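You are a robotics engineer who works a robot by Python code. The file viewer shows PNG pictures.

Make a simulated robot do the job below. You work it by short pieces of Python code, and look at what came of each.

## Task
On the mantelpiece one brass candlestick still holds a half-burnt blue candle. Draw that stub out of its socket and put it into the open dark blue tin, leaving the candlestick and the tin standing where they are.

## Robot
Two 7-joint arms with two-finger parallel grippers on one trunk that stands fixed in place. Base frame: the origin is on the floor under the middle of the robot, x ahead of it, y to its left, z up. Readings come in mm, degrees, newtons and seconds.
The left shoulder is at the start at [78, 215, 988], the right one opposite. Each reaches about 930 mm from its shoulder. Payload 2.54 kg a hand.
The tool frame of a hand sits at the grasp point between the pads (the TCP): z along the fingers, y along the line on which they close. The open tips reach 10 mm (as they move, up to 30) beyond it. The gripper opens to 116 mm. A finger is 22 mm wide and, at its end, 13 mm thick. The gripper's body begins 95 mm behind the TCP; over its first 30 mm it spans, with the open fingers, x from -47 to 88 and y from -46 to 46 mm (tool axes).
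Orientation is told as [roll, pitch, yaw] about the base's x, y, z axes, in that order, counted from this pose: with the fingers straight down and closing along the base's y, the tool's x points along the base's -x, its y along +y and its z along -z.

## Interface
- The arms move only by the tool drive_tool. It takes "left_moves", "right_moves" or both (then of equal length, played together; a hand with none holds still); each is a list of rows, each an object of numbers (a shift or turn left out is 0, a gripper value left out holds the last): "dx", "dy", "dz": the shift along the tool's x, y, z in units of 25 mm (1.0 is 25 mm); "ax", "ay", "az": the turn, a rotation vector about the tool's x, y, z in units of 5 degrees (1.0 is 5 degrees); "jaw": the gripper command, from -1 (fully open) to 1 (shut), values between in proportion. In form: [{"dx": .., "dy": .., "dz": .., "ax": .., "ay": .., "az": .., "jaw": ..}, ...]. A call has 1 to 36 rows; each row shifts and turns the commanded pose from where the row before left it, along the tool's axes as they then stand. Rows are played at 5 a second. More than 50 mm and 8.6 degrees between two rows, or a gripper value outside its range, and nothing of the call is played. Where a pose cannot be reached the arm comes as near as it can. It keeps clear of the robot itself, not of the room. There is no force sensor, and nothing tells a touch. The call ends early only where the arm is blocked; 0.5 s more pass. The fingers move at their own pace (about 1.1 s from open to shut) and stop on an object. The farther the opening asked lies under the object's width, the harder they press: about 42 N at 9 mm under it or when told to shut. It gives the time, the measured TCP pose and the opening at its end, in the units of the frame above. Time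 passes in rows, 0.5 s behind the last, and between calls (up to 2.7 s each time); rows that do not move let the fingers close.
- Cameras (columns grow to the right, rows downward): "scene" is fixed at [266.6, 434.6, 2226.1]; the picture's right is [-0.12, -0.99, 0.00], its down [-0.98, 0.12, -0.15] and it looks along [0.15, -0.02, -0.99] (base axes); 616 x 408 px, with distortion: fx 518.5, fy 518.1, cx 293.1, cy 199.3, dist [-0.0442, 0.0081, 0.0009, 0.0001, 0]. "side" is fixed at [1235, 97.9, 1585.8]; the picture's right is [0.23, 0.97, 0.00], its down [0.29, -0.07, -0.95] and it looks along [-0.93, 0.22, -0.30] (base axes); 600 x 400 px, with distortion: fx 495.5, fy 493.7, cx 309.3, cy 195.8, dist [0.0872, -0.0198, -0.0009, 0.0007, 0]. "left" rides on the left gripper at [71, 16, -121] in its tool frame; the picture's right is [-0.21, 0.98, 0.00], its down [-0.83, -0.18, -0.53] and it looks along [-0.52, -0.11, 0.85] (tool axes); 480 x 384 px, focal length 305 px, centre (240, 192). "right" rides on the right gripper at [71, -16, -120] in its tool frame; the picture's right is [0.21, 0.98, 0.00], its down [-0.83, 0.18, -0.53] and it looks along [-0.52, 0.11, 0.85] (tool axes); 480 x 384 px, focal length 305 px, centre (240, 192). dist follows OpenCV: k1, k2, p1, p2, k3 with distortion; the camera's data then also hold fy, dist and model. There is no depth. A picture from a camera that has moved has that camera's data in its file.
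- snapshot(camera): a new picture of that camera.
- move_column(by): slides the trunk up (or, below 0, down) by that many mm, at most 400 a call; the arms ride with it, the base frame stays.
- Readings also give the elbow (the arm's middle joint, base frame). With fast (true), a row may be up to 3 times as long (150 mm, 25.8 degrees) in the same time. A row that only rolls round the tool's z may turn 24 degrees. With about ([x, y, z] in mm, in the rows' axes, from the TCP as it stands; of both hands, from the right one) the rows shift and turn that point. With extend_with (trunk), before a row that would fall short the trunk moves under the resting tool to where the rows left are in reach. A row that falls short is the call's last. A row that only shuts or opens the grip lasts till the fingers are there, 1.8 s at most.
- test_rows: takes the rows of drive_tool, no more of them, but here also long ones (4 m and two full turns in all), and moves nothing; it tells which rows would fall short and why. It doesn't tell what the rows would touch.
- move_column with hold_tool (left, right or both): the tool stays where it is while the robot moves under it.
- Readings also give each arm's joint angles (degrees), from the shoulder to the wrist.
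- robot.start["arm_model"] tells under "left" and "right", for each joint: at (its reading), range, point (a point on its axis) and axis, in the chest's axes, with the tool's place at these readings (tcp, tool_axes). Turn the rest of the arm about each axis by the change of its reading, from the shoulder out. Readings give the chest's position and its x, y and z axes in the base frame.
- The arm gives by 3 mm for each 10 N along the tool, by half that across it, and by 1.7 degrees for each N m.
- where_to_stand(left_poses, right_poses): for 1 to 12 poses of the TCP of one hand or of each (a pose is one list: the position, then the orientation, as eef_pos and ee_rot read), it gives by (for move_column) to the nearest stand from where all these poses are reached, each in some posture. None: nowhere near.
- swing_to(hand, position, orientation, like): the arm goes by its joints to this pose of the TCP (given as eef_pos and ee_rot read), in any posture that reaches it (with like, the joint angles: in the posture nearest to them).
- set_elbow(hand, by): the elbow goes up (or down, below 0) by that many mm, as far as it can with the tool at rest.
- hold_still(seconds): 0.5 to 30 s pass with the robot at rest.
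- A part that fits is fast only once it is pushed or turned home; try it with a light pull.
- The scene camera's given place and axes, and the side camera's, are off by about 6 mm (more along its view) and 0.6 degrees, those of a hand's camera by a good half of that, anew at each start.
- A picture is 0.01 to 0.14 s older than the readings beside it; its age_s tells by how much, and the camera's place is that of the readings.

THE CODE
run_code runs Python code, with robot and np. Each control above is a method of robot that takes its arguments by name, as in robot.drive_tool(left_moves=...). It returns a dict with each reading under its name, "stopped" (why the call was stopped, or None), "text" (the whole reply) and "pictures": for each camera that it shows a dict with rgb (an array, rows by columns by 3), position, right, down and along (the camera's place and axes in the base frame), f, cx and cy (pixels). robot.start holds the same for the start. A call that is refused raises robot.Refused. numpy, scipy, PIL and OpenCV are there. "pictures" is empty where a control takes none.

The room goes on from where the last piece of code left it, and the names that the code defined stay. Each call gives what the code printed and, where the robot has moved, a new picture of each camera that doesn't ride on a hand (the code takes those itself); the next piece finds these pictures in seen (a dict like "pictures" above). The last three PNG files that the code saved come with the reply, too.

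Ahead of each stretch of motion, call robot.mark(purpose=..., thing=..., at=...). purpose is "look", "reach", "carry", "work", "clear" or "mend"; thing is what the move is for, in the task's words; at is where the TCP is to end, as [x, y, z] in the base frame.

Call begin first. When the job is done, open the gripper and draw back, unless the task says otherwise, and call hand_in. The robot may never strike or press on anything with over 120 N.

Request:
begin()

```text
The code runs in /workdir/runs/start0.
time_s: 0.0
left_eef_pos: [467.2, 215.8, 1146.1]
left_ee_rot: [-0.1, 0.0, 0.0]
left_width: 115.9
left_joint angles: [146.4, 38.3, -107.7, 80.7, -49.1, 115.2, -135.2]
left_elbow: [242.7, 417.8, 1223.9]
right_eef_pos: [455.9, -118.8, 1124.6]
right_ee_rot: [-0.1, -0.1, 0.0]
right_width: 115.9
right_joint angles: [135.4, 31.2, -91.2, 84.4, -51.1, 114.3, -118.5]
right_elbow: [292.6, -377.3, 1206.0]
trunk travel left (down, up): [-225.0, 64.0]
chest position: [48.1, 0.6, 987.0]
chest axes: [[1.0, 0.0, 0.0], [0.0, 1.0, 0.0], [0.0, 0.0, 1.0]]
at 0 s; pictures: scene, side
```

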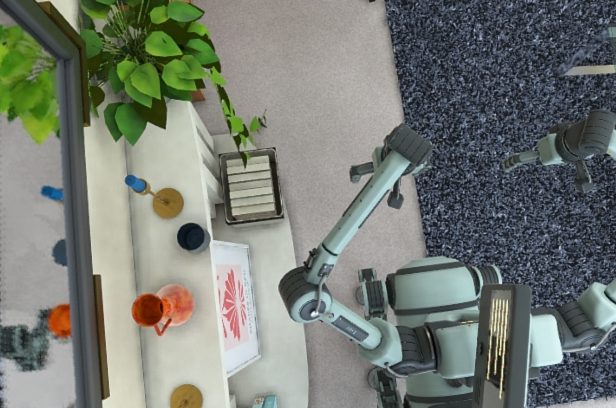

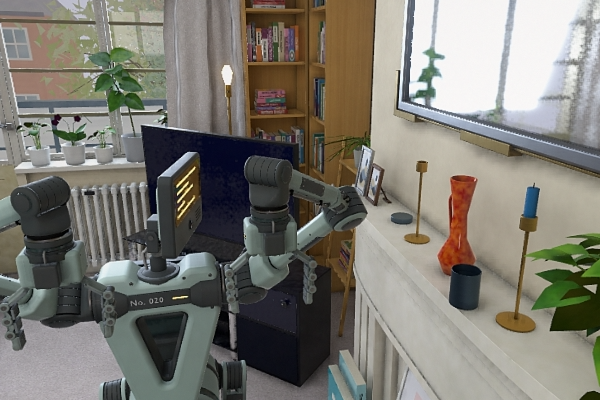

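```python
import numpy as np, cv2
from PIL import Image
S=robot.start
print(S.keys())
for k,v in S.items():
    if k not in('pictures',): print(k, v)
P=S['pictures']
for k,p in P.items():
    print(k,{a:b for a,b in p.items() if a!='rgb'})
def crop(p,box,s,name):
    im=Image.fromarray(p['rgb']).crop(box); im=im.resize((im.width*s,im.height*s),Image.BICUBIC); im.save(name)
crop(P['scene'],(100,140,260,300),6,'a.png')
crop(P['side'],(420,160,580,350),6,'b.png')
```

```text
dict_keys(['stopped', 'text', 'time_s', 'left_eef_pos', 'left_ee_rot', 'left_width', 'left_joint angles', 'left_elbow', 'right_eef_pos', 'right_ee_rot', 'right_width', 'right_joint angles', 'right_elbow', 'trunk travel left (down, up)', 'chest position', 'chest axes', 'pictures', 'arm_model'])
stopped None
text time_s: 0.0
left_eef_pos: [467.2, 215.8, 1146.1]
left_ee_rot: [-0.1, 0.0, 0.0]
left_width: 115.9
left_joint angles: [146.4, 38.3, -107.7, 80.7, -49.1, 115.2, -135.2]
left_elbow: [242.7, 417.8, 1223.9]
right_eef_pos: [455.9, -118.8, 1124.6]
right_ee_rot: [-0.1, -0.1, 0.0]
right_width: 115.9
right_joint angles: [135.4, 31.2, -91.2, 84.4, -51.1, 114.3, -118.5]
right_elbow: [292.6, -377.3, 1206.0]
trunk travel left (down, up): [-225.0, 64.0]
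chest position: [48.1, 0.6, 987.0]
chest axes: [[1.0, 0.0, 0.0], [0.0, 1.0, 0.0], [0.0, 0.0, 1.0]]
time_s 0.0
left_eef_pos [467.2, 215.8, 1146.1]
left_ee_rot [-0.1, 0.0, 0.0]
left_width 115.9
left_joint angles [146.4, 38.3, -107.7, 80.7, -49.1, 115.2, -135.2]
left_elbow [242.7, 417.8, 1223.9]
right_eef_pos [455.9, -118.8, 1124.6]
right_ee_rot [-0.1, -0.1, 0.0]
right_width 115.9
right_joint angles [135.4, 31.2, -91.2, 84.4, -51.1, 114.3, -118.5]
right_elbow [292.6, -377.3, 1206.0]
trunk travel left (down, up) [-225.0, 64.0]
chest position [48.1, 0.6, 987.0]
chest axes [[1.0, 0.0, 0.0], [0.0, 1.0, 0.0], [0.0, 0.0, 1.0]]
arm_model {'left': {'at': [146.37, 38.33, -107.68, 80.66, -49.13, 115.16, -135.24], 'range': [[-66.0, 170.0], [-23.0, 147.0], [-147.0, 147.0], [2.0, 144.0], [-164.0, 164.0], [-115.0, 115.0], [-172.0, 172.0]], 'point': [[30.0, 150.6, 0.0], [30.0, 215.0, 0.0], [75.6, 280.1, 68.6], [193.6, 417.1, 235.1], [270.3, 362.5, 293.2], [418.9, 215.2, 391.6], [418.9, 215.2, 336.6]], 'axis': [[0.0, -1.0, 0.0], [-0.8327, 0.0, 0.5538], [-0.4344, -0.6202, -0.6532], [0.6891, 0.2382, -0.6844], [-0.6428, 0.6369, -0.4255], [0.7039, 0.7103, -0.0002], [-0.0001, 0.0004, 1.0]], 'slides': [False, False, False, False, False, False, False], 'tcp': [418.9, 215.1, 156.6], 'tool_axes': [[-1.0, -0.0003, -0.0001], [-0.0003, 1.0, -0.0004], [0.0001, -0.0004, -1.0]]}, 'right': {'at': [135.41, 31.2, -91.19, 84.44, -51.13, 114.3, -118.49], 'range': [[-66.0, 170.0], [-23.0, 147.0], [-147.0, 147.0], [2.0, 144.0], [-164.0, 164.0], [-115.0, 115.0], [-172.0, 172.0]], 'point': [[30.0, -150.6, 0.0], [30.0, -215.0, 0.0], [93.1, -269.4, 64.0], [247.8, -379.2, 220.3], [306.3, -304.0, 276.5], [406.8, -118.9, 371.6], [406.8, -118.9, 316.6]], 'axis': [[0.0, -1.0, 0.0], [0.7121, 0.0, -0.7021], [0.6005, -0.518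, 0.6091], [-0.7044, 0.0178, 0.7096], [0.4349, 0.8009, 0.4116], [-0.8788, 0.4772, 0.0001], [0.0, 0.0001, -1.0]], 'slides': [False, False, False, False, False, False, False], 'tcp': [406.8, -118.8, 136.6], 'tool_axes': [[-1.0, 0.0003, 0.0], [0.0003, 1.0, 0.0001], [0.0, 0.0001, -1.0]]}}
scene {'position': array([ 266.6,  434.6, 2226.1]), 'right': array([-0.1231, -0.9924,  0.    ]), 'down': array([-0.9806,  0.1216, -0.154 ]), 'along': array([ 0.1529, -0.019 , -0.9881]), 'f': 518.5, 'cx': 293.1, 'cy': 199.3, 'fy': 518.1, 'dist': array([-0.0442,  0.0081,  0.0009,  0.0001,  0.    ]), 'model': 'radial', 'age_s': 0.117}
right {'position': array([ 383.8, -133.3, 1246.1]), 'right': array([-0.2129,  0.9771,  0.    ]), 'down': array([0.8256, 0.1799, 0.5349]), 'along': array([ 0.5226,  0.1139, -0.8449]), 'f': 305.2, 'cx': 240.0, 'cy': 192.0, 'age_s': 0.043}
left {'position': array([ 395.4,  231.7, 1265.9]), 'right': array([2.151e-01, 9.766e-01, 2.000e-04]), 'down': array([ 0.8257, -0.182 ,  0.5339]), 'along': array([ 0.5215, -0.1146, -0.8455]), 'f': 305.2, 'cx': 240.0, 'cy': 192.0, 'age_s': 0.046}
side {'position': array([1235. ,   97.9, 1585.8]), 'right': array([0.2347, 0.9721, 0.    ]), 'down': array([ 0.2929, -0.0707, -0.9535]), 'along': array([-0.9269,  0.2238, -0.3013]), 'f': 495.5, 'cx': 309.3, 'cy': 195.8, 'fy': 493.7, 'dist': array([ 0.0872, -0.0198, -0.0009,  0.0007,  0.    ]), 'model': 'radial', 'age_s': 0.101}
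at 0 s; pictures: a.png, b.png
```

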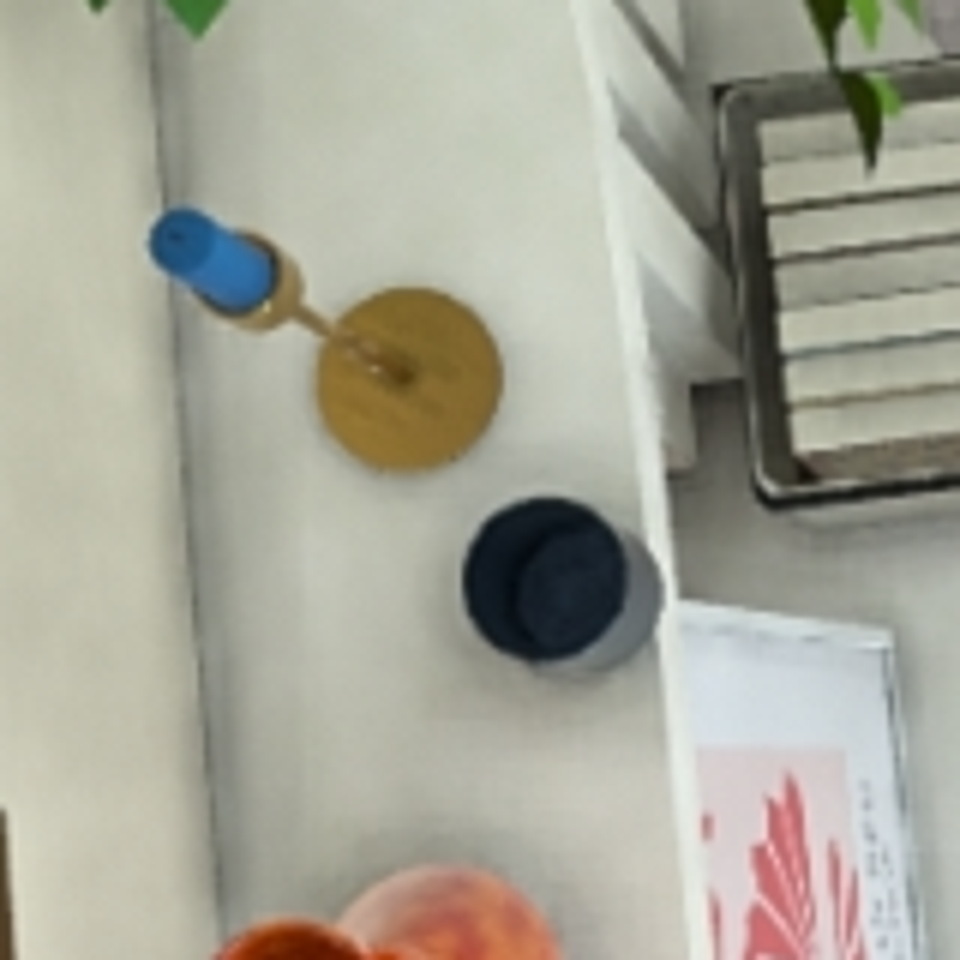

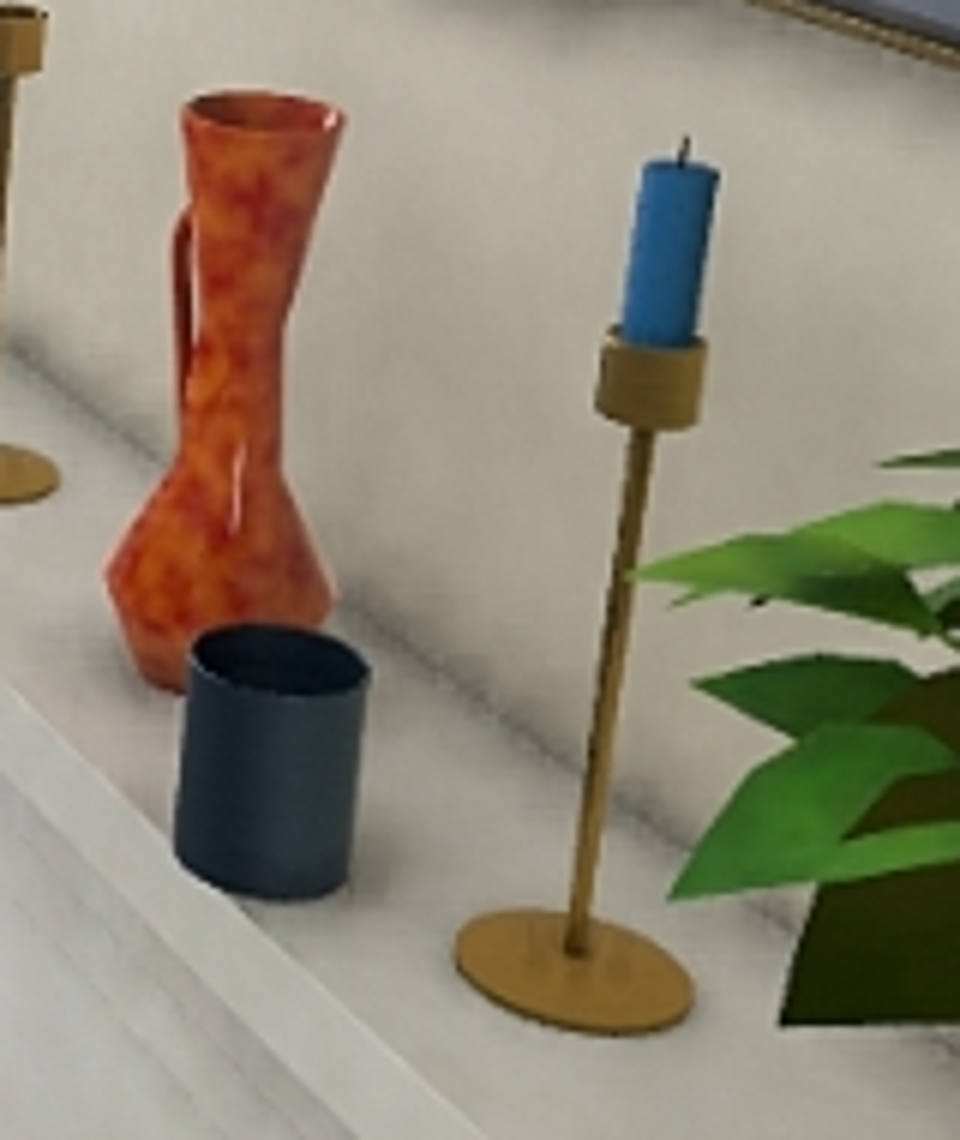

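```python
def ray(p,uv):
    K=np.array([[p['f'],0,p['cx']],[0,p.get('fy',p['f']),p['cy']],[0,0,1]])
    n=cv2.undistortPoints(np.array([[uv]],float),K,np.array(p.get('dist',np.zeros(5)),float))[0,0]
    d=np.array(p['along'])+n[0]*np.array(p['right'])+n[1]*np.array(p['down'])
    return np.array(p['position'],float),d/np.linalg.norm(d)
def proj(p,X):
    X=np.atleast_2d(X).astype(float)-p['position']
    c=np.stack([X@p['right'],X@p['down'],X@p['along']],1)
    K=np.array([[p['f'],0,p['cx']],[0,p.get('fy',p['f']),p['cy']],[0,0,1]])
    return cv2.projectPoints(c,np.zeros(3),np.zeros(3),K,np.array(p.get('dist',np.zeros(5)),float))[0][:,0]
def tri(*rs):
    A=np.zeros((3,3));b=np.zeros(3)
    for o,d in rs:
        M=np.eye(3)-np.outer(d,d);A+=M;b+=M@o
    X=np.linalg.solve(A,b)
    return X.round(1),[round(float(np.linalg.norm(np.cross(X-o,d))),1) for o,d in rs]
def onz(p,uv,z):
    o,d=ray(p,uv);return (o+d*(z-o[2])/d[2]).round(1)
A=lambda x,y:(100+(x+.5)/6-.5,140+(y+.5)/6-.5)
B=lambda x,y:(420+(x+.5)/6-.5,160+(y+.5)/6-.5)
sc,sd=P['scene'],P['side']
for n,a,b in [('candle top',(182,241),(681,170)),('stick base',(409,378),(575,968)),('tin top',(545,579),(279,659)),('socket top',(243,276),(658,338))]:
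    print(n,tri(ray(sc,A(*a)),ray(sd,B(*b))))
print('vase top',tri(ray(sc,(147,309.5)),ray(sd,B(263,112))))
print('other base',tri(ray(sc,(186,399)),ray(sd,(417,238))))
Image.fromarray(P['left']['rgb']).resize((960,768)).save('c.png')
crop(sc,(0,0,308,408),3,'a.png')
crop(sd,(300,0,600,400),3,'b.png')
```

```text
candle top (array([ 476.7,  700.6, 1323.3]), [0.8, 0.8])
stick base (array([ 477.2,  699.9, 1047.5]), [0.4, 0.4])
tin top (array([ 385.5,  640.7, 1122.2]), [0.0, 0.0])
socket top (array([ 476.6,  699.5, 1268.7]), [0.5, 0.5])
vase top (array([ 245.9,  700.6, 1279.7]), [1.1, 1.1])
other base (array([  39.6,  698.7, 1048.7]), [0.3, 0.3])
at 0 s; pictures: c.png, a.png, b.png
```

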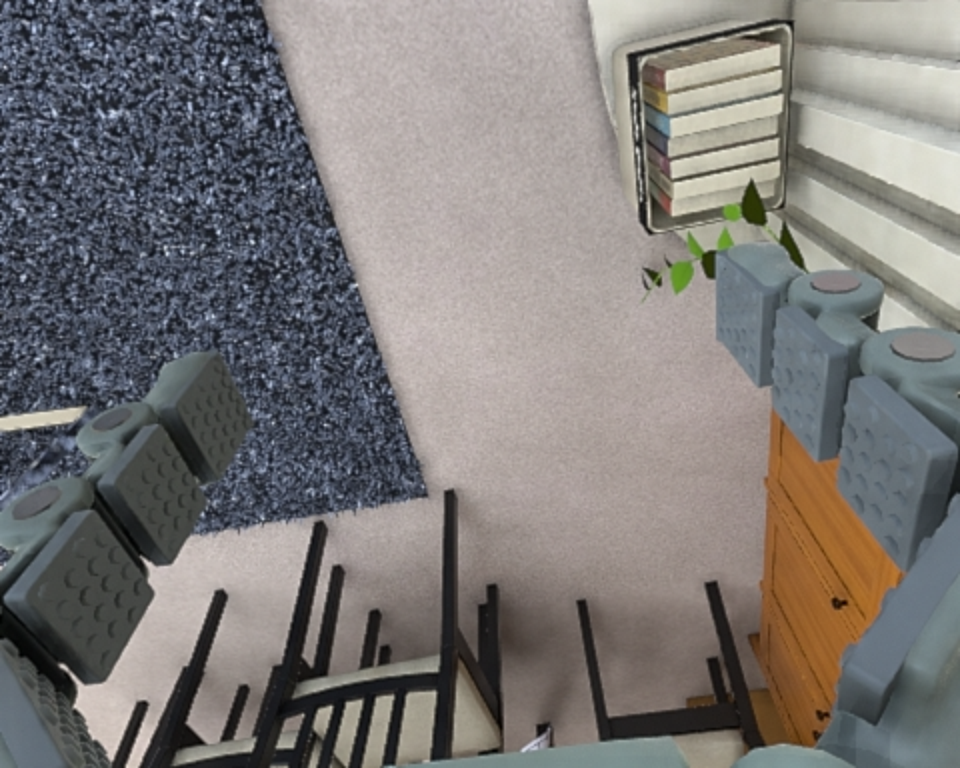

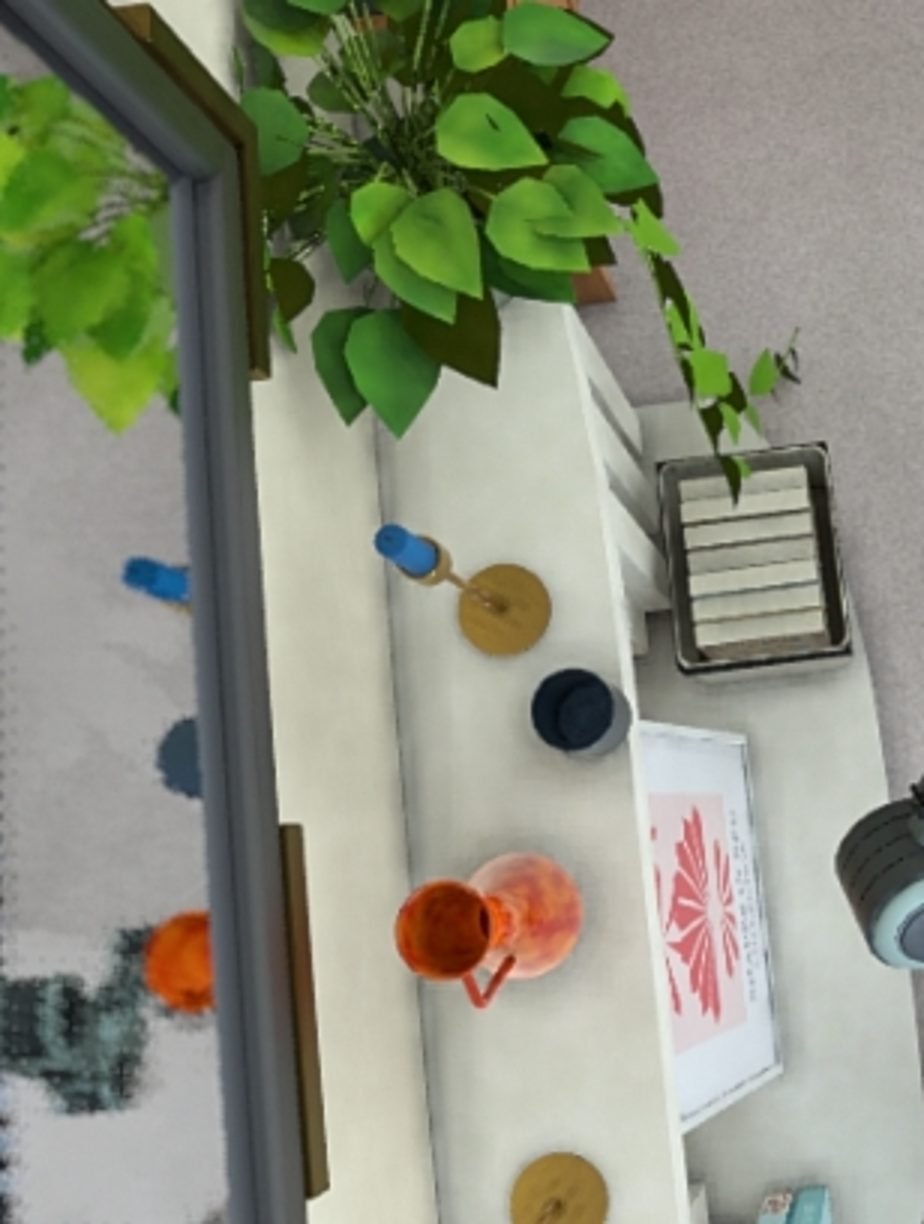

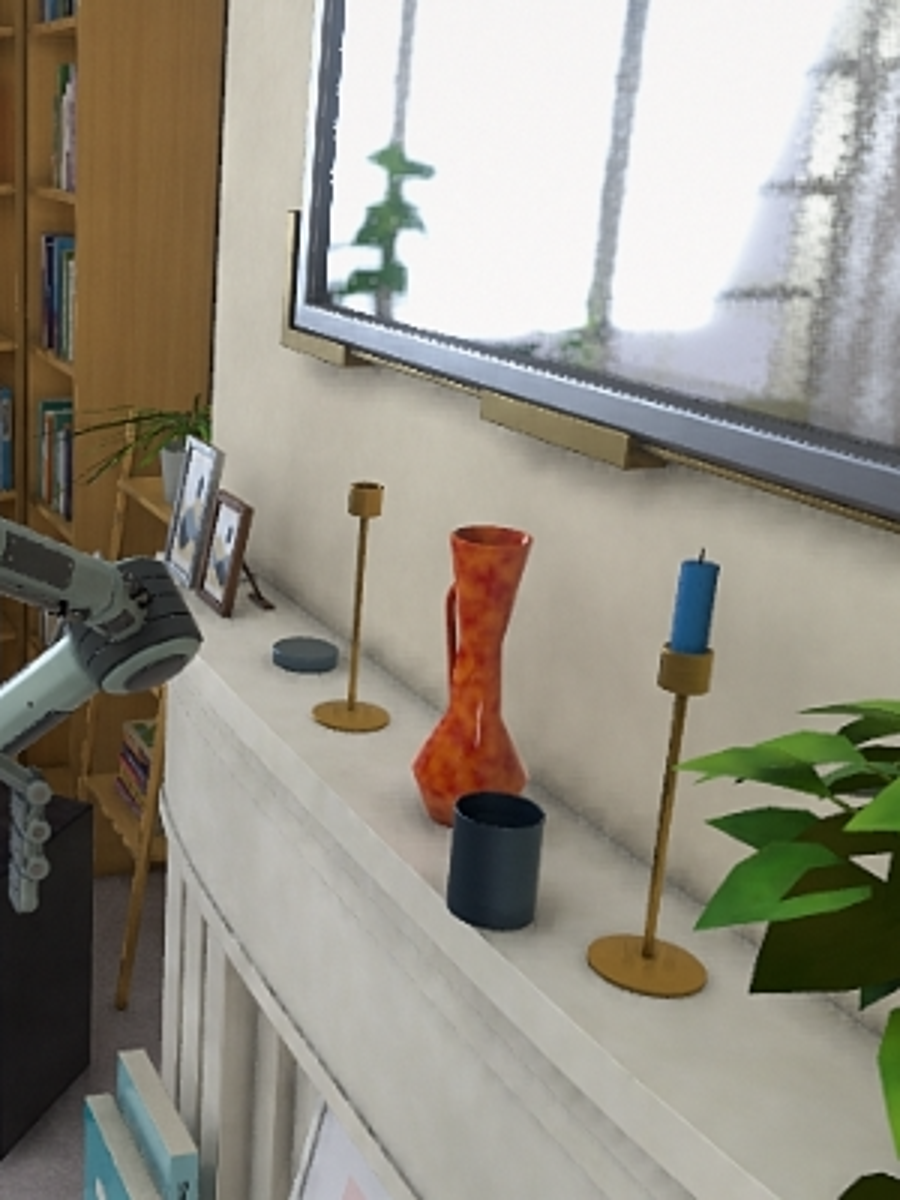

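```python
from scipy.spatial.transform import Rotation as Rot
A3=lambda x,y:((x+.5)/3-.5,(y+.5)/3-.5)
B3=lambda x,y:(300+(x+.5)/3-.5,(y+.5)/3-.5)
print('front edge',onz(sc,A3(566,305),1044),onz(sc,A3(630,700),1044),onz(sc,A3(680,1130),1044))
print('wall line',onz(sc,A3(378,480),1044),onz(sc,A3(404,800),1044),onz(sc,A3(435,1150),1044))
print('mirror bracket',tri(ray(sc,A3(301,826)),ray(sd,B3(624,468))),tri(ray(sc,A3(328,1190)),ray(sd,B3(481,418))))
print('leaf tip',tri(ray(sc,A3(399,438)),ray(sd,B3(678,767))))
print('tin bottom',tri(ray(sc,A(585,598)),ray(sd,B(262,858))))
R0=np.array([[-1,0,0],[0,1,0],[0,0,-1.]])
def rpy2R(r): return Rot.from_euler('xyz',r,degrees=True).as_matrix()@R0
def R2rpy(R): return Rot.from_matrix(R@R0.T).as_euler('xyz',degrees=True)
def handR(yaw,down,up=True):
    y,d=np.radians([yaw,down])
    z=np.array([np.cos(y)*np.cos(d),np.sin(y)*np.cos(d),-np.sin(d)])
    x=np.array([np.cos(y)*np.sin(d),np.sin(y)*np.sin(d),np.cos(d)])*(1 if up else -1)
    return np.stack([x,np.cross(z,x),z],1)
M=S['arm_model']['left']
def fk(q,chest):
    R=np.eye(3);t=np.zeros(3);pts=[]
    for i in range(7):
        p=np.array(M['point'][i]);a=np.array(M['axis'][i]);a=a/np.linalg.norm(a)
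        pts.append(R@p+t+chest)
        Ri=Rot.from_rotvec(a*np.radians(q[i]-M['at'][i])).as_matrix()
        t=R@(p-Ri@p)+t;R=R@Ri
    return R@np.array(M['tcp'])+t+chest,R@np.array(M['tool_axes']).T,np.array(pts)
ch=np.array(S['chest position'])
print(fk(S['left_joint angles'],ch))
from scipy.optimize import least_squares
rng=np.array(M['range'])
def ik(p,R,q0,chest,w=0.02):
    def f(q):
        a,b,_=fk(q,chest)
        return np.r_[a-p,200*Rot.from_matrix(b@R.T).as_rotvec(),w*(q-q0)]
    r=least_squares(f,np.clip(q0,rng[:,0]+.1,rng[:,1]-.1),bounds=(rng[:,0],rng[:,1]))
    return r.x,np.linalg.norm(r.fun[:6])
q0=np.array(S['left_joint angles'])
for up in (True,False):
  for yaw,dn in [(90,0),(70,0),(55,0),(70,20),(70,35)]:
    R=handR(yaw,dn,up)
    q,e=ik(np.array([477,700,1310.]),R,q0,ch)
    q2,e2=ik(np.array([385,641,1137.]),R,q,ch)
    print(up,yaw,dn,q.round(),round(e,1),fk(q,ch)[2][3].round(),'|',q2.round(),round(e2,1),fk(q2,ch)[2][3].round())
print(robot.where_to_stand(right_poses=[[477,700,1120,*R2rpy(handR(66,0))]])['text'])
```

```text
front edge [ 715.4  630.9 1044. ] [ 395.6  610.8 1044. ] [  76.   606.3 1044. ]
wall line [ 591.5  790.3 1044. ] [ 340.9  788.8 1044. ] [  83.  787. 1044.]
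mirror bracket (array([ 314. ,  757.3, 1344.4]), [1.0, 1.0]) (array([ 115.1,  758.4, 1343.2]), [0.0, 0.0])
leaf tip (array([ 547.8,  687.2, 1230.3]), [34.0, 34.0])
tin bottom (array([ 385.1,  641.3, 1043.8]), [0.5, 0.5])
(array([ 466.64743728,  215.55071303, 1143.58485501]), array([[-9.99999849e-01, -2.35903841e-04, -5.88481284e-04],
       [-2.36348688e-04,  9.99999757e-01,  8.24129670e-04],
       [ 5.88166664e-04,  8.24298648e-04, -9.99999572e-01]]), array([[  78.1       ,  151.2       ,  987.        ],
       [  78.1       ,  215.6       ,  987.        ],
       [ 123.68292995,  280.65686065, 1055.65224963],
       [ 241.64022249,  417.55169553, 1222.26896944],
       [ 318.30256698,  362.84825846, 1280.32135018],
       [ 466.80921541,  215.36303722, 1378.58474566],
       [ 466.77136571,  215.43036852, 1323.5847999 ]]))
True 90 0 [ 135.   49. -147.   65. -164.  103. -172.] 365.0 [ 257.  472. 1145.] | [ 146.   54. -147.  102. -127.  115. -172.] 325.2 [ 213.  491. 1157.]
True 70 0 [ 138.   48. -147.   67. -164.   98. -172.] 364.1 [ 252.  470. 1153.] | [ 133.   62. -147.   99. -164.  115. -172.] 336.0 [ 216.  520. 1092.]
True 55 0 [ 140.   48. -147.   69. -164.   93. -172.] 367.4 [ 245.  470. 1161.] | [ 135.   62. -147.  103. -164.  115. -172.] 343.8 [ 214.  518. 1100.]
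True 70 20 [ 145.   53. -147.   78. -164.   91. -172.] 386.6 [ 216.  489. 1157.] | [ 168.   35. -147.  144.  -94.  115. -172.] 332.2 [ 157.  406. 1271.]
True 70 35 [ 150.   57. -147.   83. -164.   83. -172.] 403.3 [ 192.  503. 1153.] | [ 168.   40. -147.  144.  -96.  115. -172.] 338.6 [ 150.  433. 1252.]
False 90 0 [ 163.   53. -147.   75. -149.   97. -108.] 0.0 [ 158.  488. 1193.] | [ 170.   80. -146.  112. -164.  115. -107.] 40.0 [ 107.  558. 1055.]
False 70 0 [ 164.   70. -127.   88. -157.   87. -125.] 0.0 [ 127.  540. 1111.] | [  84.  102.  -55.  128. -164.  100. -112.] 0.2 [  25.  562. 1004.]
False 55 0 [ 158.   79. -110.   92. -151.   78. -138.] 0.0 [ 115.  556. 1061.] | [ 154.  110. -108.  130. -161.   87. -136.] 0.0 [ 39. 550. 890.]
False 70 20 [ 170.   56. -137.   71. -128.   90. -128.] 0.0 [ 129.  500. 1186.] | [ 170.   91. -125.  117. -150.  114. -126.] 0.0 [ 91. 566. 993.]
False 70 35 [ 166.   46. -141.   50. -108.   92. -137.] 0.0 [ 156.  458. 1228.] | [ 170.   86. -122.  106. -135.  115. -125.] 17.7 [  96.  564. 1025.]
solution.py:74: UserWarning: Gimbal lock detected. Setting third angle to zero since it is not possible to uniquely determine all angles.
by: None
at 0 s; pictures: scene, side
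```

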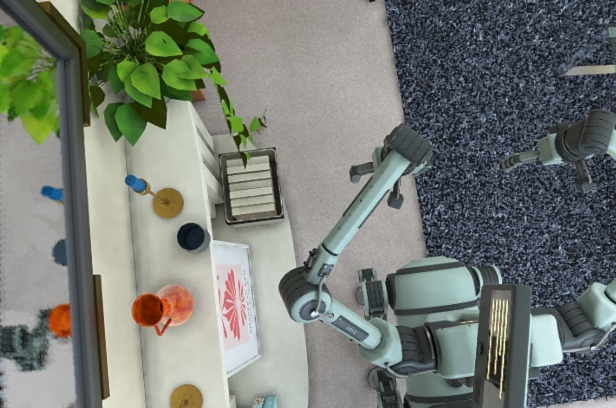

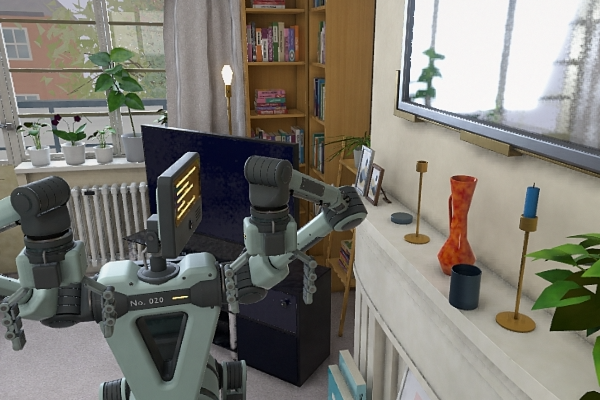

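```python
import warnings; warnings.filterwarnings('ignore')
rs=np.random.default_rng(0)
def allik(p,R,chest,n=25):
    out=[]
    for i in range(n):
        s=rs.uniform(rng[:,0],rng[:,1])
        q,e=ik(p,R,s,chest,w=0.001)
        if e<1: out.append(q)
    return out
for up in (True,False):
  for yaw,dn in [(70,0),(60,25)]:
    R=handR(yaw,dn,up)
    for nm,p in (('candle',[477,700,1310.]),('tin',[385,641,1137.])):
        o=allik(np.array(p),R,ch,16)
        print(up,yaw,dn,nm)
        for q in sorted(o,key=lambda q:fk(q,ch)[2][3][1]): print('    ',q.round(),fk(q,ch)[2][3].round())
```

```text
True 70 0 candle
     [ 148.  -11.  106.   88. -154.   -3. -172.] [ 268.  165. 1277.]
     [ 148.  -11.  106.   88. -164.   -3. -162.] [ 266.  166. 1279.]
     [117.  -9.  66.  88. 103.  33. -36.] [ 385.  178. 1151.]
     [ 86.  26.  18.  88. -43. -75. 172.] [392. 373. 986.]
     [ 85.  30.  13.  88. 141.  78.  -4.] [379. 396. 980.]
     [   6.  147.  -11.   88. -122.   60.   87.] [  65.  409. 1279.]
     [   8.  138.   -2.   88. -129.   68.   81.] [  63.  451. 1247.]
     [   7.  131.    6.   88.   46.  -73. -104.] [  68.  478. 1219.]
     [   6.  127.   11.   88. -138.   76.   73.] [  74.  493. 1202.]
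     [ 85.  54. -13.  88. 164.  90.  18.] [288. 496. 988.]
     [   2.  120.   23.   88.   35.  -81. -113.] [  89.  516. 1168.]
     [ 112.   71.  -59.   88.    6.  -92. -141.] [ 194.  542. 1044.]
     [ -34.  107.   76.   88. -163.   89.   50.] [ 149.  545. 1085.]
     [ 142.   73.  -98.   88. -164.   90.   48.] [ 155.  545. 1080.]
True 70 0 tin
     [105. -23.  74. 128. -35. -39. 103.] [ 394.   97. 1080.]
     [105. -23.  74. 128. -35. -39. 103.] [ 394.   97. 1080.]
     [ 89. -16.  59. 128. 139.  50. -57.] [419. 136. 989.]
     [ 75.  -6.  48. 128. -42. -62. 138.] [420. 192. 911.]
     [ 61.  10.  37. 128. -38. -76. 156.] [385. 287. 834.]
     [ 59.  12.  36. 128. 143.  78. -22.] [378. 300. 827.]
     [ 54.  19.  32. 128. -35. -83. 166.] [352. 342. 809.]
     [ 52.  22.  31. 128. 147.  85. -11.] [341. 359. 804.]
     [ 22. 147. -28. 128.  39. -73. -65.] [ -12.  414. 1261.]
     [  40.   41.   26.  128.  -23.  -96. -172.] [258. 452. 801.]
     [  -7.   76.   46.  128.    4. -103. -130.] [ 84. 559. 918.]
True 60 25 candle
     [136.  -2.  75.  68.  74.  57. -24.] [ 319.  223. 1242.]
     [160.  -0. 113.  68.  20.  38.  -1.] [ 206.  233. 1313.]
     [127.   2.  60.  68.  89.  66. -26.] [ 351.  244. 1205.]
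     [120.   7.  48.  68. 101.  75. -25.] [ 370.  271. 1173.]
     [107.  27.  15.  68. -43. -96. 167.] [ 368.  379. 1097.]
     [  5. 147.  -6.  68. -80.  61.  47.] [  74.  408. 1280.]
     [ 106.   34.    5.   68.  -32. -101.  172.] [ 352.  411. 1086.]
     [ 106.   34.    5.   68.  -32. -101.  172.] [ 352.  411. 1086.]
     [106.  43.  -9.  68. 164. 105.   1.] [ 320.  452. 1078.]
     [   2.  132.   19.   68.   77.  -76. -134.] [  87.  472. 1226.]
     [ 120.   59.  -47.   68. -164.  105.   20.] [ 240.  507. 1095.]
     [ 122.   60.  -52.   68.   19. -104. -158.] [ 232.  510. 1098.]
     [ 153.   63. -102.   68. -136.   96.   35.] [ 162.  520. 1140.]
True 60 25 tin
     [130. -19.  79. 116. -81. -49. 118.] [ 335.  122. 1207.]
     [120. -16.  70. 116. -76. -59. 120.] [ 370.  137. 1164.]
     [118. -15.  68. 116. 105.  61. -59.] [ 378.  142. 1153.]
     [113. -13.  63. 116. 107.  66. -57.] [ 392.  153. 1130.]
     [  76.   24.   29.  116.  -38. -112.  153.] [387. 370. 925.]
     [  73.   29.   27.  116.  -33. -115.  157.] [371. 393. 915.]
     [  73.   29.   27.  116.  -33. -115.  157.] [371. 393. 915.]
     [  75.   98.  -29.  116. -132.  104.   53.] [  43.  563. 1015.]
     [   0.   85.   53.  116.   38. -112. -135.] [ 90. 566. 974.]
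     [ -19.   86.   71.  116.   40. -111. -134.] [ 83. 566. 980.]
     [ 125.   94.  -74.  116. -138.  109.   48.] [ 71. 566. 989.]
     [ 134.   94.  -83.  116.   41. -109. -132.] [ 74. 566. 987.]
False 70 0 candle
     [ 93.  13.  31.  88. 126.  64. 162.] [ 416.  302. 1020.]
     [ 90.  18.  26.  88. 130.  69. 166.] [ 409.  329. 1004.]
     [ 85.  29.  14.  88. -40. -77.  -5.] [382. 390. 982.]
     [   6.  147.  -11.   88. -122.   60.  -93.] [  65.  409. 1279.]
     [ 84.  34.  10.  88. -36. -81.  -1.] [368. 413. 977.]
     [ 84.  37.   6.  88. -33. -83.   2.] [355. 430. 976.]
     [ 83.  47.  -4.  88. -23. -87.  11.] [317. 472. 979.]
     [  85.   54.  -13.   88.  164.   90. -162.] [288. 496. 988.]
     [  85.   54.  -13.   88.  164.   90. -162.] [288. 496. 988.]
     [  85.   54.  -13.   88.  164.   90. -162.] [288. 496. 988.]
     [ 88.  60. -22.  88. -10. -91.  23.] [262. 514. 999.]
     [ 170.   68. -136.   88. -154.   86. -122.] [ 117.  536. 1124.]
     [-12. 111.  48.  88.  25. -86.  57.] [ 121.  538. 1119.]
     [141.  73. -97.  88.  16. -90.  48.] [ 155.  545. 1079.]
     [-50. 107.  97.  88.  12. -91.  45.] [ 169.  545. 1066.]
False 70 0 tin
     [ 142.  -23.  106.  128.    1.  -28. -138.] [ 287.   96. 1242.]
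     [105. -23.  74. 128. -35. -39. -77.] [ 394.   97. 1080.]
     [ 87. -15.  57. 128. -41. -52. -55.] [421. 142. 979.]
     [ 77.  -8.  49. 128. -42. -60. -44.] [421. 184. 921.]
     [ 49.  26.  30. 128. -31. -88.  -7.] [324. 380. 799.]
     [  22.  147.  -28.  128. -141.   73.  -65.] [ -12.  414. 1261.]
     [  22.  147.  -28.  128. -141.   73.  -65.] [ -12.  414. 1261.]
     [  22.  147.  -28.  128. -141.   73.  -65.] [ -12.  414. 1261.]
     [ 22. 147. -28. 128.  39. -73. 115.] [ -12.  414. 1261.]
     [  46.  116.  -28.  128. -154.   93.  -95.] [ -14.  534. 1100.]
     [ 74. 103. -47. 128.  18. -99.  71.] [  17.  559. 1019.]
     [ -66.   81.   99.  128.   12. -101.   62.] [ 42. 564. 974.]
False 60 25 candle
     [ 136.   -2.   75.   68. -107.  -57.  -24.] [ 318.  223. 1242.]
     [156.  -2. 106.  68.  32.  40. 172.] [ 228.  225. 1304.]
     [156.  -2. 106.  68.  32.  40. 172.] [ 228.  225. 1304.]
     [131.  -0.  67.  68.  82.  62. 154.] [ 337.  233. 1222.]
     [ 165.    3.  122.   68.    4.   37. -172.] [ 179.  248. 1321.]
     [  5. 147.  -6.  68. 100. -61.  47.] [  74.  408. 1280.]
     [   5.  141.    4.   68.  -90.   67. -133.] [  75.  437. 1259.]
     [  3. 132.  18.  68.  78. -76.  46.] [  86.  471. 1227.]
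     [ 170.   59. -131.   68. -122.   89. -139.] [ 124.  508. 1174.]
     [ 170.   59. -131.   68.   58.  -89.   41.] [ 124.  508. 1174.]
     [-13. 120.  55.  68.  55. -90.  40.] [ 131.  512. 1167.]
     [ 163.   62. -118.   68. -129.   93. -142.] [ 141.  515. 1157.]
False 60 25 tin
     [170. -13. 117. 116.  60.   9. 133.] [ 147.  155. 1325.]
     [105.  -8.  55. 116. -68. -75. -54.] [ 412.  181. 1087.]
     [  84.   12.   36.  116.  -50. -101.  -39.] [417. 302. 967.]
     [ 32. 147. -26. 116.  77. -57.  77.] [ -59.  413. 1242.]
     [  38.  136.  -21.  116. -108.   69. -107.] [ -59.  465. 1192.]
     [ 56. 109. -18. 116.  56. -95.  60.] [   0.  549. 1063.]
     [ 123.   94.  -73.  116. -138.  109. -132.] [ 71. 566. 989.]
     [ -46.   86.   97.  116.   41. -109.   48.] [ 74. 566. 987.]
at 0 s; pictures: none, as the robot has not moved
```

```python
C=np.array([477,700,1312.])
for up,seed in ((True,[100,5,40,100,120,55,-25]),(False,[90,20,20,100,-45,-70,-10])):
  for yaw in (70,):
    R=handR(yaw,0,up)
    pre=C-150*R[:,2]
    q,e=ik(pre,R,np.array(seed,float),ch)
    print(up,yaw,pre.round(),q.round(),e, R2rpy(R))
    for s in np.linspace(0,1,11):
        a,b,pts=fk(q0+(q-q0)*s,ch)
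        print('  ',round(s,1),a.round(),b[:,2].round(2),'elbow',pts[3].round(),'wrist',pts[5].round())
def rows_between(p0,Ra,p1,Rb,n):
    rv=Rot.from_matrix(Ra.T@Rb).as_rotvec()/n
    rows=[];R=Ra.copy()
    for i in range(n):
        d=R.T@((p1-p0)/n)/25;a=np.degrees(rv)/5
        rows.append(dict(dx=d[0],dy=d[1],dz=d[2],ax=a[0],ay=a[1],az=a[2]))
        R=R@Rot.from_rotvec(rv).as_matrix()
    return rows
p0=np.array(S['left_eef_pos']);Ra=rpy2R(S['left_ee_rot'])
for up in (True,False):
    R=handR(70,0,up)
    r=robot.test_rows(left_moves=rows_between(p0,Ra,C-150*R[:,2],R,24))
    print(up,r['text'])
```

```text
True 70 [ 426.  559. 1312.] [ 95. -11.  30. 108. 109.  66. -29.] 0.002485362357915454 [110.  90.   0.]
   0.0 [ 467.  216. 1144.] [-0.  0. -1.] elbow [ 242.  418. 1222.] wrist [ 467.  215. 1379.]
   0.1 [ 400.   95. 1163.] [-0.14 -0.21 -0.97] elbow [ 269.  391. 1223.] wrist [ 433.  144. 1390.]
   0.2 [ 298.   19. 1196.] [-0.39 -0.31 -0.87] elbow [ 296.  365. 1218.] wrist [ 390.   92. 1399.]
   0.3 [1.880e+02 1.000e+00 1.244e+03] [-0.66 -0.27 -0.7 ] elbow [ 321.  338. 1208.] wrist [ 344.   64. 1408.]
   0.4 [  96.   42. 1304.] [-0.87 -0.07 -0.49] elbow [ 344.  312. 1194.] wrist [ 301.   59. 1418.]
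   0.5 [  48.  129. 1364.] [-0.94  0.22 -0.26] elbow [ 366.  286. 1175.] wrist [ 269.   78. 1427.]
   0.6 [  54.  242. 1412.] [-0.84  0.54 -0.08] elbow [ 384.  260. 1152.] wrist [ 252.  115. 1431.]
   0.7 [ 112.  356. 1435.] [-0.6   0.8   0.04] elbow [ 399.  235. 1126.] wrist [ 253.  167. 1426.]
   0.8 [ 207.  452. 1426.] [-0.27  0.96  0.08] elbow [ 411.  209. 1097.] wrist [ 272.  226. 1408.]
   0.9 [ 319.  520. 1383.] [0.06 1.   0.05] elbow [ 418.  184. 1066.] wrist [ 305.  286. 1370.]
   1.0 [ 426.  559. 1312.] [0.34 0.94 0.  ] elbow [ 421.  158. 1033.] wrist [ 345.  338. 1312.]
False 70 [ 426.  559. 1312.] [ 86.  11.  12. 108. -57. -88. -18.] 0.002986911994784863 [ 70. -90.   0.]
   0.0 [ 467.  216. 1144.] [-0.  0. -1.] elbow [ 242.  418. 1222.] wrist [ 467.  215. 1379.]
   0.1 [ 499.   94. 1161.] [ 0.21 -0.31 -0.93] elbow [ 269.  403. 1214.] wrist [ 448.  165. 1379.]
   0.2 [ 492.  -22. 1215.] [ 0.29 -0.65 -0.71] elbow [ 294.  388. 1202.] wrist [ 424.  129. 1381.]
   0.3 [ 450. -105. 1301.] [ 0.22 -0.91 -0.35] elbow [ 319.  374. 1186.] wrist [ 398.  109. 1384.]
   0.4 [ 388. -129. 1408.] [ 0.07 -0.99  0.08] elbow [ 342.  361. 1166.] wrist [ 372.  104. 1388.]
   0.5 [ 330.  -84. 1515.] [-0.09 -0.85  0.52] elbow [ 363.  348. 1143.] wrist [ 350.  116. 1393.]
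   0.6 [ 295.   28. 1595.] [-0.17 -0.49  0.86] elbow [ 381.  335. 1117.] wrist [ 335.  142. 1394.]
   0.7 [ 296.  182. 1622.] [-0.14  0.    0.99] elbow [ 397.  322. 1087.] wrist [ 328.  181. 1390.]
   0.8 [ 330.  345. 1581.] [0.   0.49 0.87] elbow [ 409.  310. 1055.] wrist [ 329.  229. 1376.]
   0.9 [ 380.  480. 1470.] [0.19 0.84 0.51] elbow [ 417.  298. 1021.] wrist [ 335.  283. 1351.]
   1.0 [ 426.  559. 1312.] [0.34 0.94 0.  ] elbow [422. 285. 984.] wrist [ 345.  338. 1312.]
True left hand would fall short: row 4, 5, 6, 7, 8, 9, 10, 11, 12, 13, 14, 15, 16, 17, 18, 19, 20, 21, 22, 23, 24 (row 4: joint 3, 6, 7 at its end (1 is at the shoulder); short by 6.0 mm and 2.0 degrees; another posture of the arm reaches the last pose; with extend_with the robot looks for a place from which the rows are in reach)
False left hand would fall short: row 16 (row 16: joint 1, 6 at its end (1 is at the shoulder); short by 16.0 mm and 5.0 degrees; another posture of the arm reaches the last pose; with extend_with the robot looks for a place from which the rows are in reach)
at 0 s; pictures: scene, side
```

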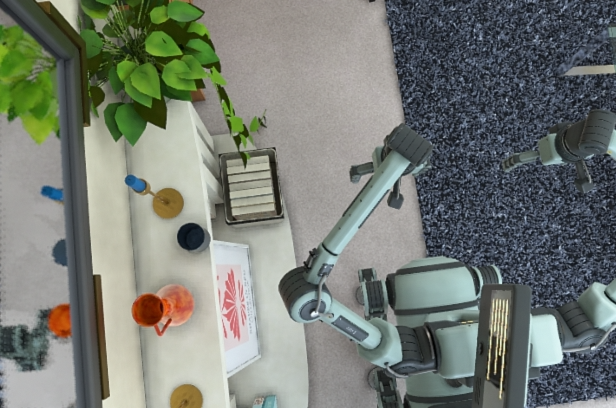

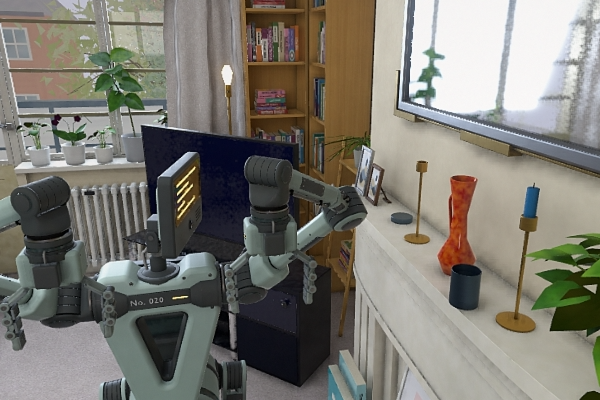

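```python
def ikpref(p,R,seed,chest,el,w=0.03,m=3):
    def f(q):
        a,b,pts=fk(q,chest)
        return np.r_[a-p,200*Rot.from_matrix(b@R.T).as_rotvec(),w*(pts[3]-el)]
    r=least_squares(f,np.clip(seed,rng[:,0]+m+.1,rng[:,1]-m-.1),bounds=(rng[:,0]+m,rng[:,1]-m),max_nfev=40)
    return r.x,np.linalg.norm(r.fun[:6])
for dz in (0,60,-100):
  c=ch+[0,0,dz]
  for dn in (0,25,45):
    for yaw in (60,90,115):
        R=handR(yaw,dn,False)
        q,e=ikpref(C,R,np.array([160,50,-130,70,-120,90,-120.]),c,np.array([200,300,1300+dz]))
        q2,e2=ikpref(np.array([385,641,1140.]),R,q,c,np.array([200,300,1300+dz]))
        print(dz,dn,yaw,q.round(),round(e),fk(q,c)[2][3].round(),'|',q2.round(),round(e2),fk(q2,c)[2][3].round())
```

```text
0 0 60 [ 167.   76. -124.   91. -152.   80. -132.] 0 [ 112.  550. 1085.] | [  34.  144.  -34.  130. -148.   63.  -71.] 0 [ -61.  430. 1226.]
0 0 90 [ 162.   54. -144.   75. -151.   97. -110.] 0 [ 161.  490. 1188.] | [ 167.   80. -140.  110. -161.  112. -109.] 59 [ 109.  558. 1054.]
0 0 115 [ 142.   39. -144.   44. -148.  106. -108.] 0 [ 261.  427. 1199.] | [ 161.   72. -144.   96. -161.  112. -102.] 108 [ 132.  545. 1094.]
0 25 60 [ 167.   60. -126.   67. -125.   90. -140.] 0 [ 132.  510. 1169.] | [  51.  113.  -15.  115. -121.   92. -117.] 2 [ -11.  541. 1084.]
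0 25 90 [ 158.   42. -144.   50. -121.   97. -120.] 0 [ 192.  439. 1232.] | [ 167.   84. -131.  107. -150.  112. -113.] 58 [ 103.  562. 1036.]
0 25 115 [ 134.   27. -137.    7. -130.  100. -123.] 12 [ 319.  360. 1197.] | [ 124.   31. -144.    5. -117.  112. -116.] 117 [ 340.  387. 1146.]
0 45 60 [ 161.   40. -144.   30.  -91.   93. -156.] 0 [ 182.  431. 1243.] | [ 167.   86. -114.   99. -124.  112. -135.] 31 [  95.  564. 1025.]
0 45 90 [ 144.   29. -138.    7. -106.   99. -142.] 11 [ 275.  373. 1231.] | [ 137.   35. -144.    5.  -96.  112. -140.] 121 [ 292.  405. 1190.]
0 45 115 [ 139.   28. -137.    7. -116.  104. -124.] 44 [ 296.  366. 1217.] | [ 131.   34. -144.    5. -104.  112. -120.] 102 [ 312.  401. 1171.]
60 0 60 [ 167.   83. -127.   99. -157.   81. -128.] 1 [ 102.  561. 1099.] | [  27.  144.  -41.  134. -158.   66.  -57.] 1 [ -32.  432. 1300.]
60 0 90 [ 160.   60. -144.   84. -156.  101. -105.] 0 [ 155.  514. 1215.] | [ 167.   85. -144.  113. -161.  112. -105.] 69 [ 103.  563. 1085.]
60 0 115 [ 143.   45. -144.   57. -150.  112. -101.] 0 [ 245.  455. 1241.] | [ 155.   76. -144.   99. -161.  112.  -95.] 116 [ 132.  553. 1125.]
60 25 60 [ 167.   69. -125.   80. -130.   92. -136.] 0 [ 121.  536. 1182.] | [  33.  144.  -31.  122. -113.   57.  -93.] 1 [ -56.  430. 1290.]
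60 25 90 [ 161.   50. -144.   64. -125.  101. -112.] 0 [ 171.  475. 1264.] | [   8.  144.  -15.  112. -105.   84.  -73.] 0 [  56.  425. 1327.]
60 25 115 [ 140.   35. -144.   31. -124.  108. -109.] 0 [ 277.  408. 1262.] | [ 157.   66. -144.   84. -128.  112.  -84.] 99 [ 153.  529. 1184.]
60 45 60 [ 167.   53. -139.   53. -102.   95. -144.] 1 [ 143.  486. 1260.] | [  27.  144.  -25.  107.  -80.   62. -119.] 0 [ -31.  428. 1303.]
60 45 90 [ 154.   40. -144.   36. -103.  102. -125.] 0 [ 215.  432. 1286.] | [ 167.   69. -144.   88. -116.  112.  -98.] 57 [ 125.  538. 1177.]
60 45 115 [ 136.   30. -138.    7. -113.  106. -120.] 19 [ 306.  377. 1259.] | [ 125.   36. -144.    5. -100.  112. -116.] 120 [ 324.  413. 1200.]
-100 0 60 [ 167.   61. -122.   72. -143.   76. -138.] 0 [ 129.  515. 1062.] | [  51.  116.  -15.  119. -141.   82. -114.] 1 [-25. 533. 995.]
-100 0 90 [ 160.   41. -144.   53. -142.   88. -119.] 0 [ 187.  437. 1136.] | [ 167.   73. -132.  103. -161.  112. -119.] 37 [117. 546. 997.]
-100 0 115 [ 134.   25. -144.    7. -143.   88. -125.] 12 [ 323.  351. 1098.] | [ 124.   27. -122.    5. -161.  112. -118.] 110 [ 349.  362. 1055.]
-100 25 60 [ 166.   37. -144.   34.  -99.   80. -154.] 0 [ 163.  419. 1160.] | [ 167.   80. -109.  101. -135.  112. -138.] 0 [103. 556. 965.]
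-100 25 90 [ 145.   25. -135.    7. -121.   87. -143.] 14 [ 274.  350. 1145.] | [ 139.   28.  -92.    5. -161.  111. -142.] 116 [ 289.  363. 1125.]
-100 25 115 [ 140.   24. -138.    7. -133.   94. -129.] 54 [ 300.  345. 1125.] | [ 134.   27. -144.    5. -122.  112. -124.] 78 [ 318.  366. 1094.]
-100 45 60 [ 154.   30. -116.    7. -114.   90. -169.] 39 [ 225.  373. 1163.] | [ 167.   71. -112.   80. -121.  112. -140.] 35 [ 115.  540. 1015.]
-100 45 90 [ 149.   26. -130.    7. -117.   94. -145.] 59 [ 257.  356. 1154.] | [ 145.   30. -144.    5. -100.  112. -145.] 76 [ 268.  380. 1131.]
-100 45 115 [ 145.   25. -137.    7. -121.   99. -128.] 89 [ 278.  349. 1142.] | [ 140.   29. -144.    5. -110.  112. -126.] 63 [ 291.  377. 1114.]
at 0 s; pictures: none, as the robot has not moved
```

```python
def dev(q):
    ps=np.array([fk(q0+(q-q0)*s,ch)[0] for s in np.linspace(0,1,9)])
    d=ps[-1]-ps[0];t=np.clip((ps-ps[0])@d/(d@d),0,1)
    return np.linalg.norm(ps-ps[0]-np.outer(t,d),axis=1).max(),ps[:,2].min()
import time;t0=time.time()
res=[]
for up,seeds in ((True,[[95,5,30,100,110,60,-25]]),(False,[[86,11,12,100,-50,-60,-18],[95,5,30,100,110,60,150]])):
  for seed in seeds:
    for p in ([430,450,1310],[520,430,1290],[600,380,1250]):
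      for yaw in (20,45,70):
        for el in ([400,330,900],[420,200,1000]):
          q,e=ikpref(np.array(p,float),handR(yaw,0,up),np.array(seed,float),ch,np.array(el))
          if e<2: res.append((dev(q),up,p,yaw,q.round(),fk(q,ch)[2][3].round()))
for r in sorted(res,key=lambda r:r[0][0])[:25]: print(np.round(r[0]),*r[1:])
print(time.time()-t0)
```

```text
[ 295. 1144.] True [600, 380, 1250] 70 [ 82.  16. -27.  90. 128. 109.  24.] [417. 301. 958.]
[ 322. 1144.] True [520, 430, 1290] 70 [ 83.  17. -16. 101. 125. 107.   7.] [415. 312. 966.]
[ 323. 1144.] True [600, 380, 1250] 45 [ 77.  19. -15. 107. 151. 103.  15.] [407. 322. 928.]
[ 332. 1144.] True [430, 450, 1310] 70 [ 87.  17. -10. 111. 123. 110.  -8.] [414. 316. 987.]
[ 336. 1144.] True [600, 380, 1250] 70 [ 77.  -0.  -9.  90. 109.  94.  15.] [424. 211. 927.]
[ 343. 1144.] False [430, 450, 1310] 70 [ 86.  13.  -7. 111. 120. 106. 169.] [420. 291. 982.]
[ 351. 1144.] True [520, 430, 1290] 45 [ 82.  19.  -5. 113. 152. 107.  -1.] [410. 325. 960.]
[ 357. 1144.] True [430, 450, 1310] 45 [ 90.  11.   5. 120. 144. 112. -22.] [ 421.  287. 1007.]
[ 357. 1144.] False [430, 450, 1310] 45 [ 90.  11.   5. 120. 144. 112. 158.] [ 421.  287. 1007.]
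[ 367. 1144.] True [600, 380, 1250] 45 [ 74.  -4.   2. 107. 132.  88.  -3.] [420. 195. 910.]
[ 371. 1144.] False [520, 430, 1290] 45 [ 82.   7.   3. 113. 142. 101. 169.] [424. 261. 957.]
[ 374. 1144.] True [520, 430, 1290] 70 [ 81.  -3.   2. 101. 107.  88.  -2.] [426. 198. 950.]
[ 388. 1144.] True [600, 380, 1250] 20 [ 77.  -4.  17. 114. 161.  94. -20.] [423. 198. 928.]
[ 388. 1144.] False [600, 380, 1250] 20 [ 77.  -4.  17. 114. 161.  94. 160.] [423. 198. 928.]
[ 390. 1144.] True [430, 450, 1310] 70 [ 86.  -3.   5. 111. 108.  91. -18.] [428. 198. 980.]
[ 390. 1144.] False [430, 450, 1310] 70 [ 86.  -3.   5. 111. 108.  91. 162.] [428. 198. 980.]
[ 395. 1144.] True [430, 450, 1310] 45 [ 92.  -3.  14. 120. 132. 102. -33.] [ 427.  205. 1021.]
[ 395. 1144.] False [430, 450, 1310] 45 [ 92.  -3.  14. 120. 132. 102. 147.] [ 427.  205. 1022.]
[ 397. 1144.] True [600, 380, 1250] 20 [ 79.  -8.  20. 114. 158.  93. -24.] [423. 175. 936.]
[ 397. 1144.] False [600, 380, 1250] 20 [ 79.  -8.  20. 114. 158.  93. 156.] [423. 175. 936.]
[ 399. 1144.] True [520, 430, 1290] 45 [ 83.  -4.  11. 113. 133.  93. -20.] [427. 192. 965.]
[ 399. 1144.] False [520, 430, 1290] 45 [ 83.  -4.  11. 113. 133.  93. 160.] [427. 192. 965.]
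[ 402. 1144.] False [600, 380, 1250] 45 [ 76. -15.  12. 107. 125.  79. 169.] [411. 127. 922.]
[ 403. 1144.] False [600, 380, 1250] 45 [ 76. -16.  12. 107. 124.  78. 169.] [411. 125. 922.]
[ 406. 1144.] True [520, 430, 1290] 20 [ 89.  -0.  24. 116. 161. 106. -31.] [ 428.  223. 1001.]
3.4221065044403076
at 0 s; pictures: none, as the robot has not moved
```

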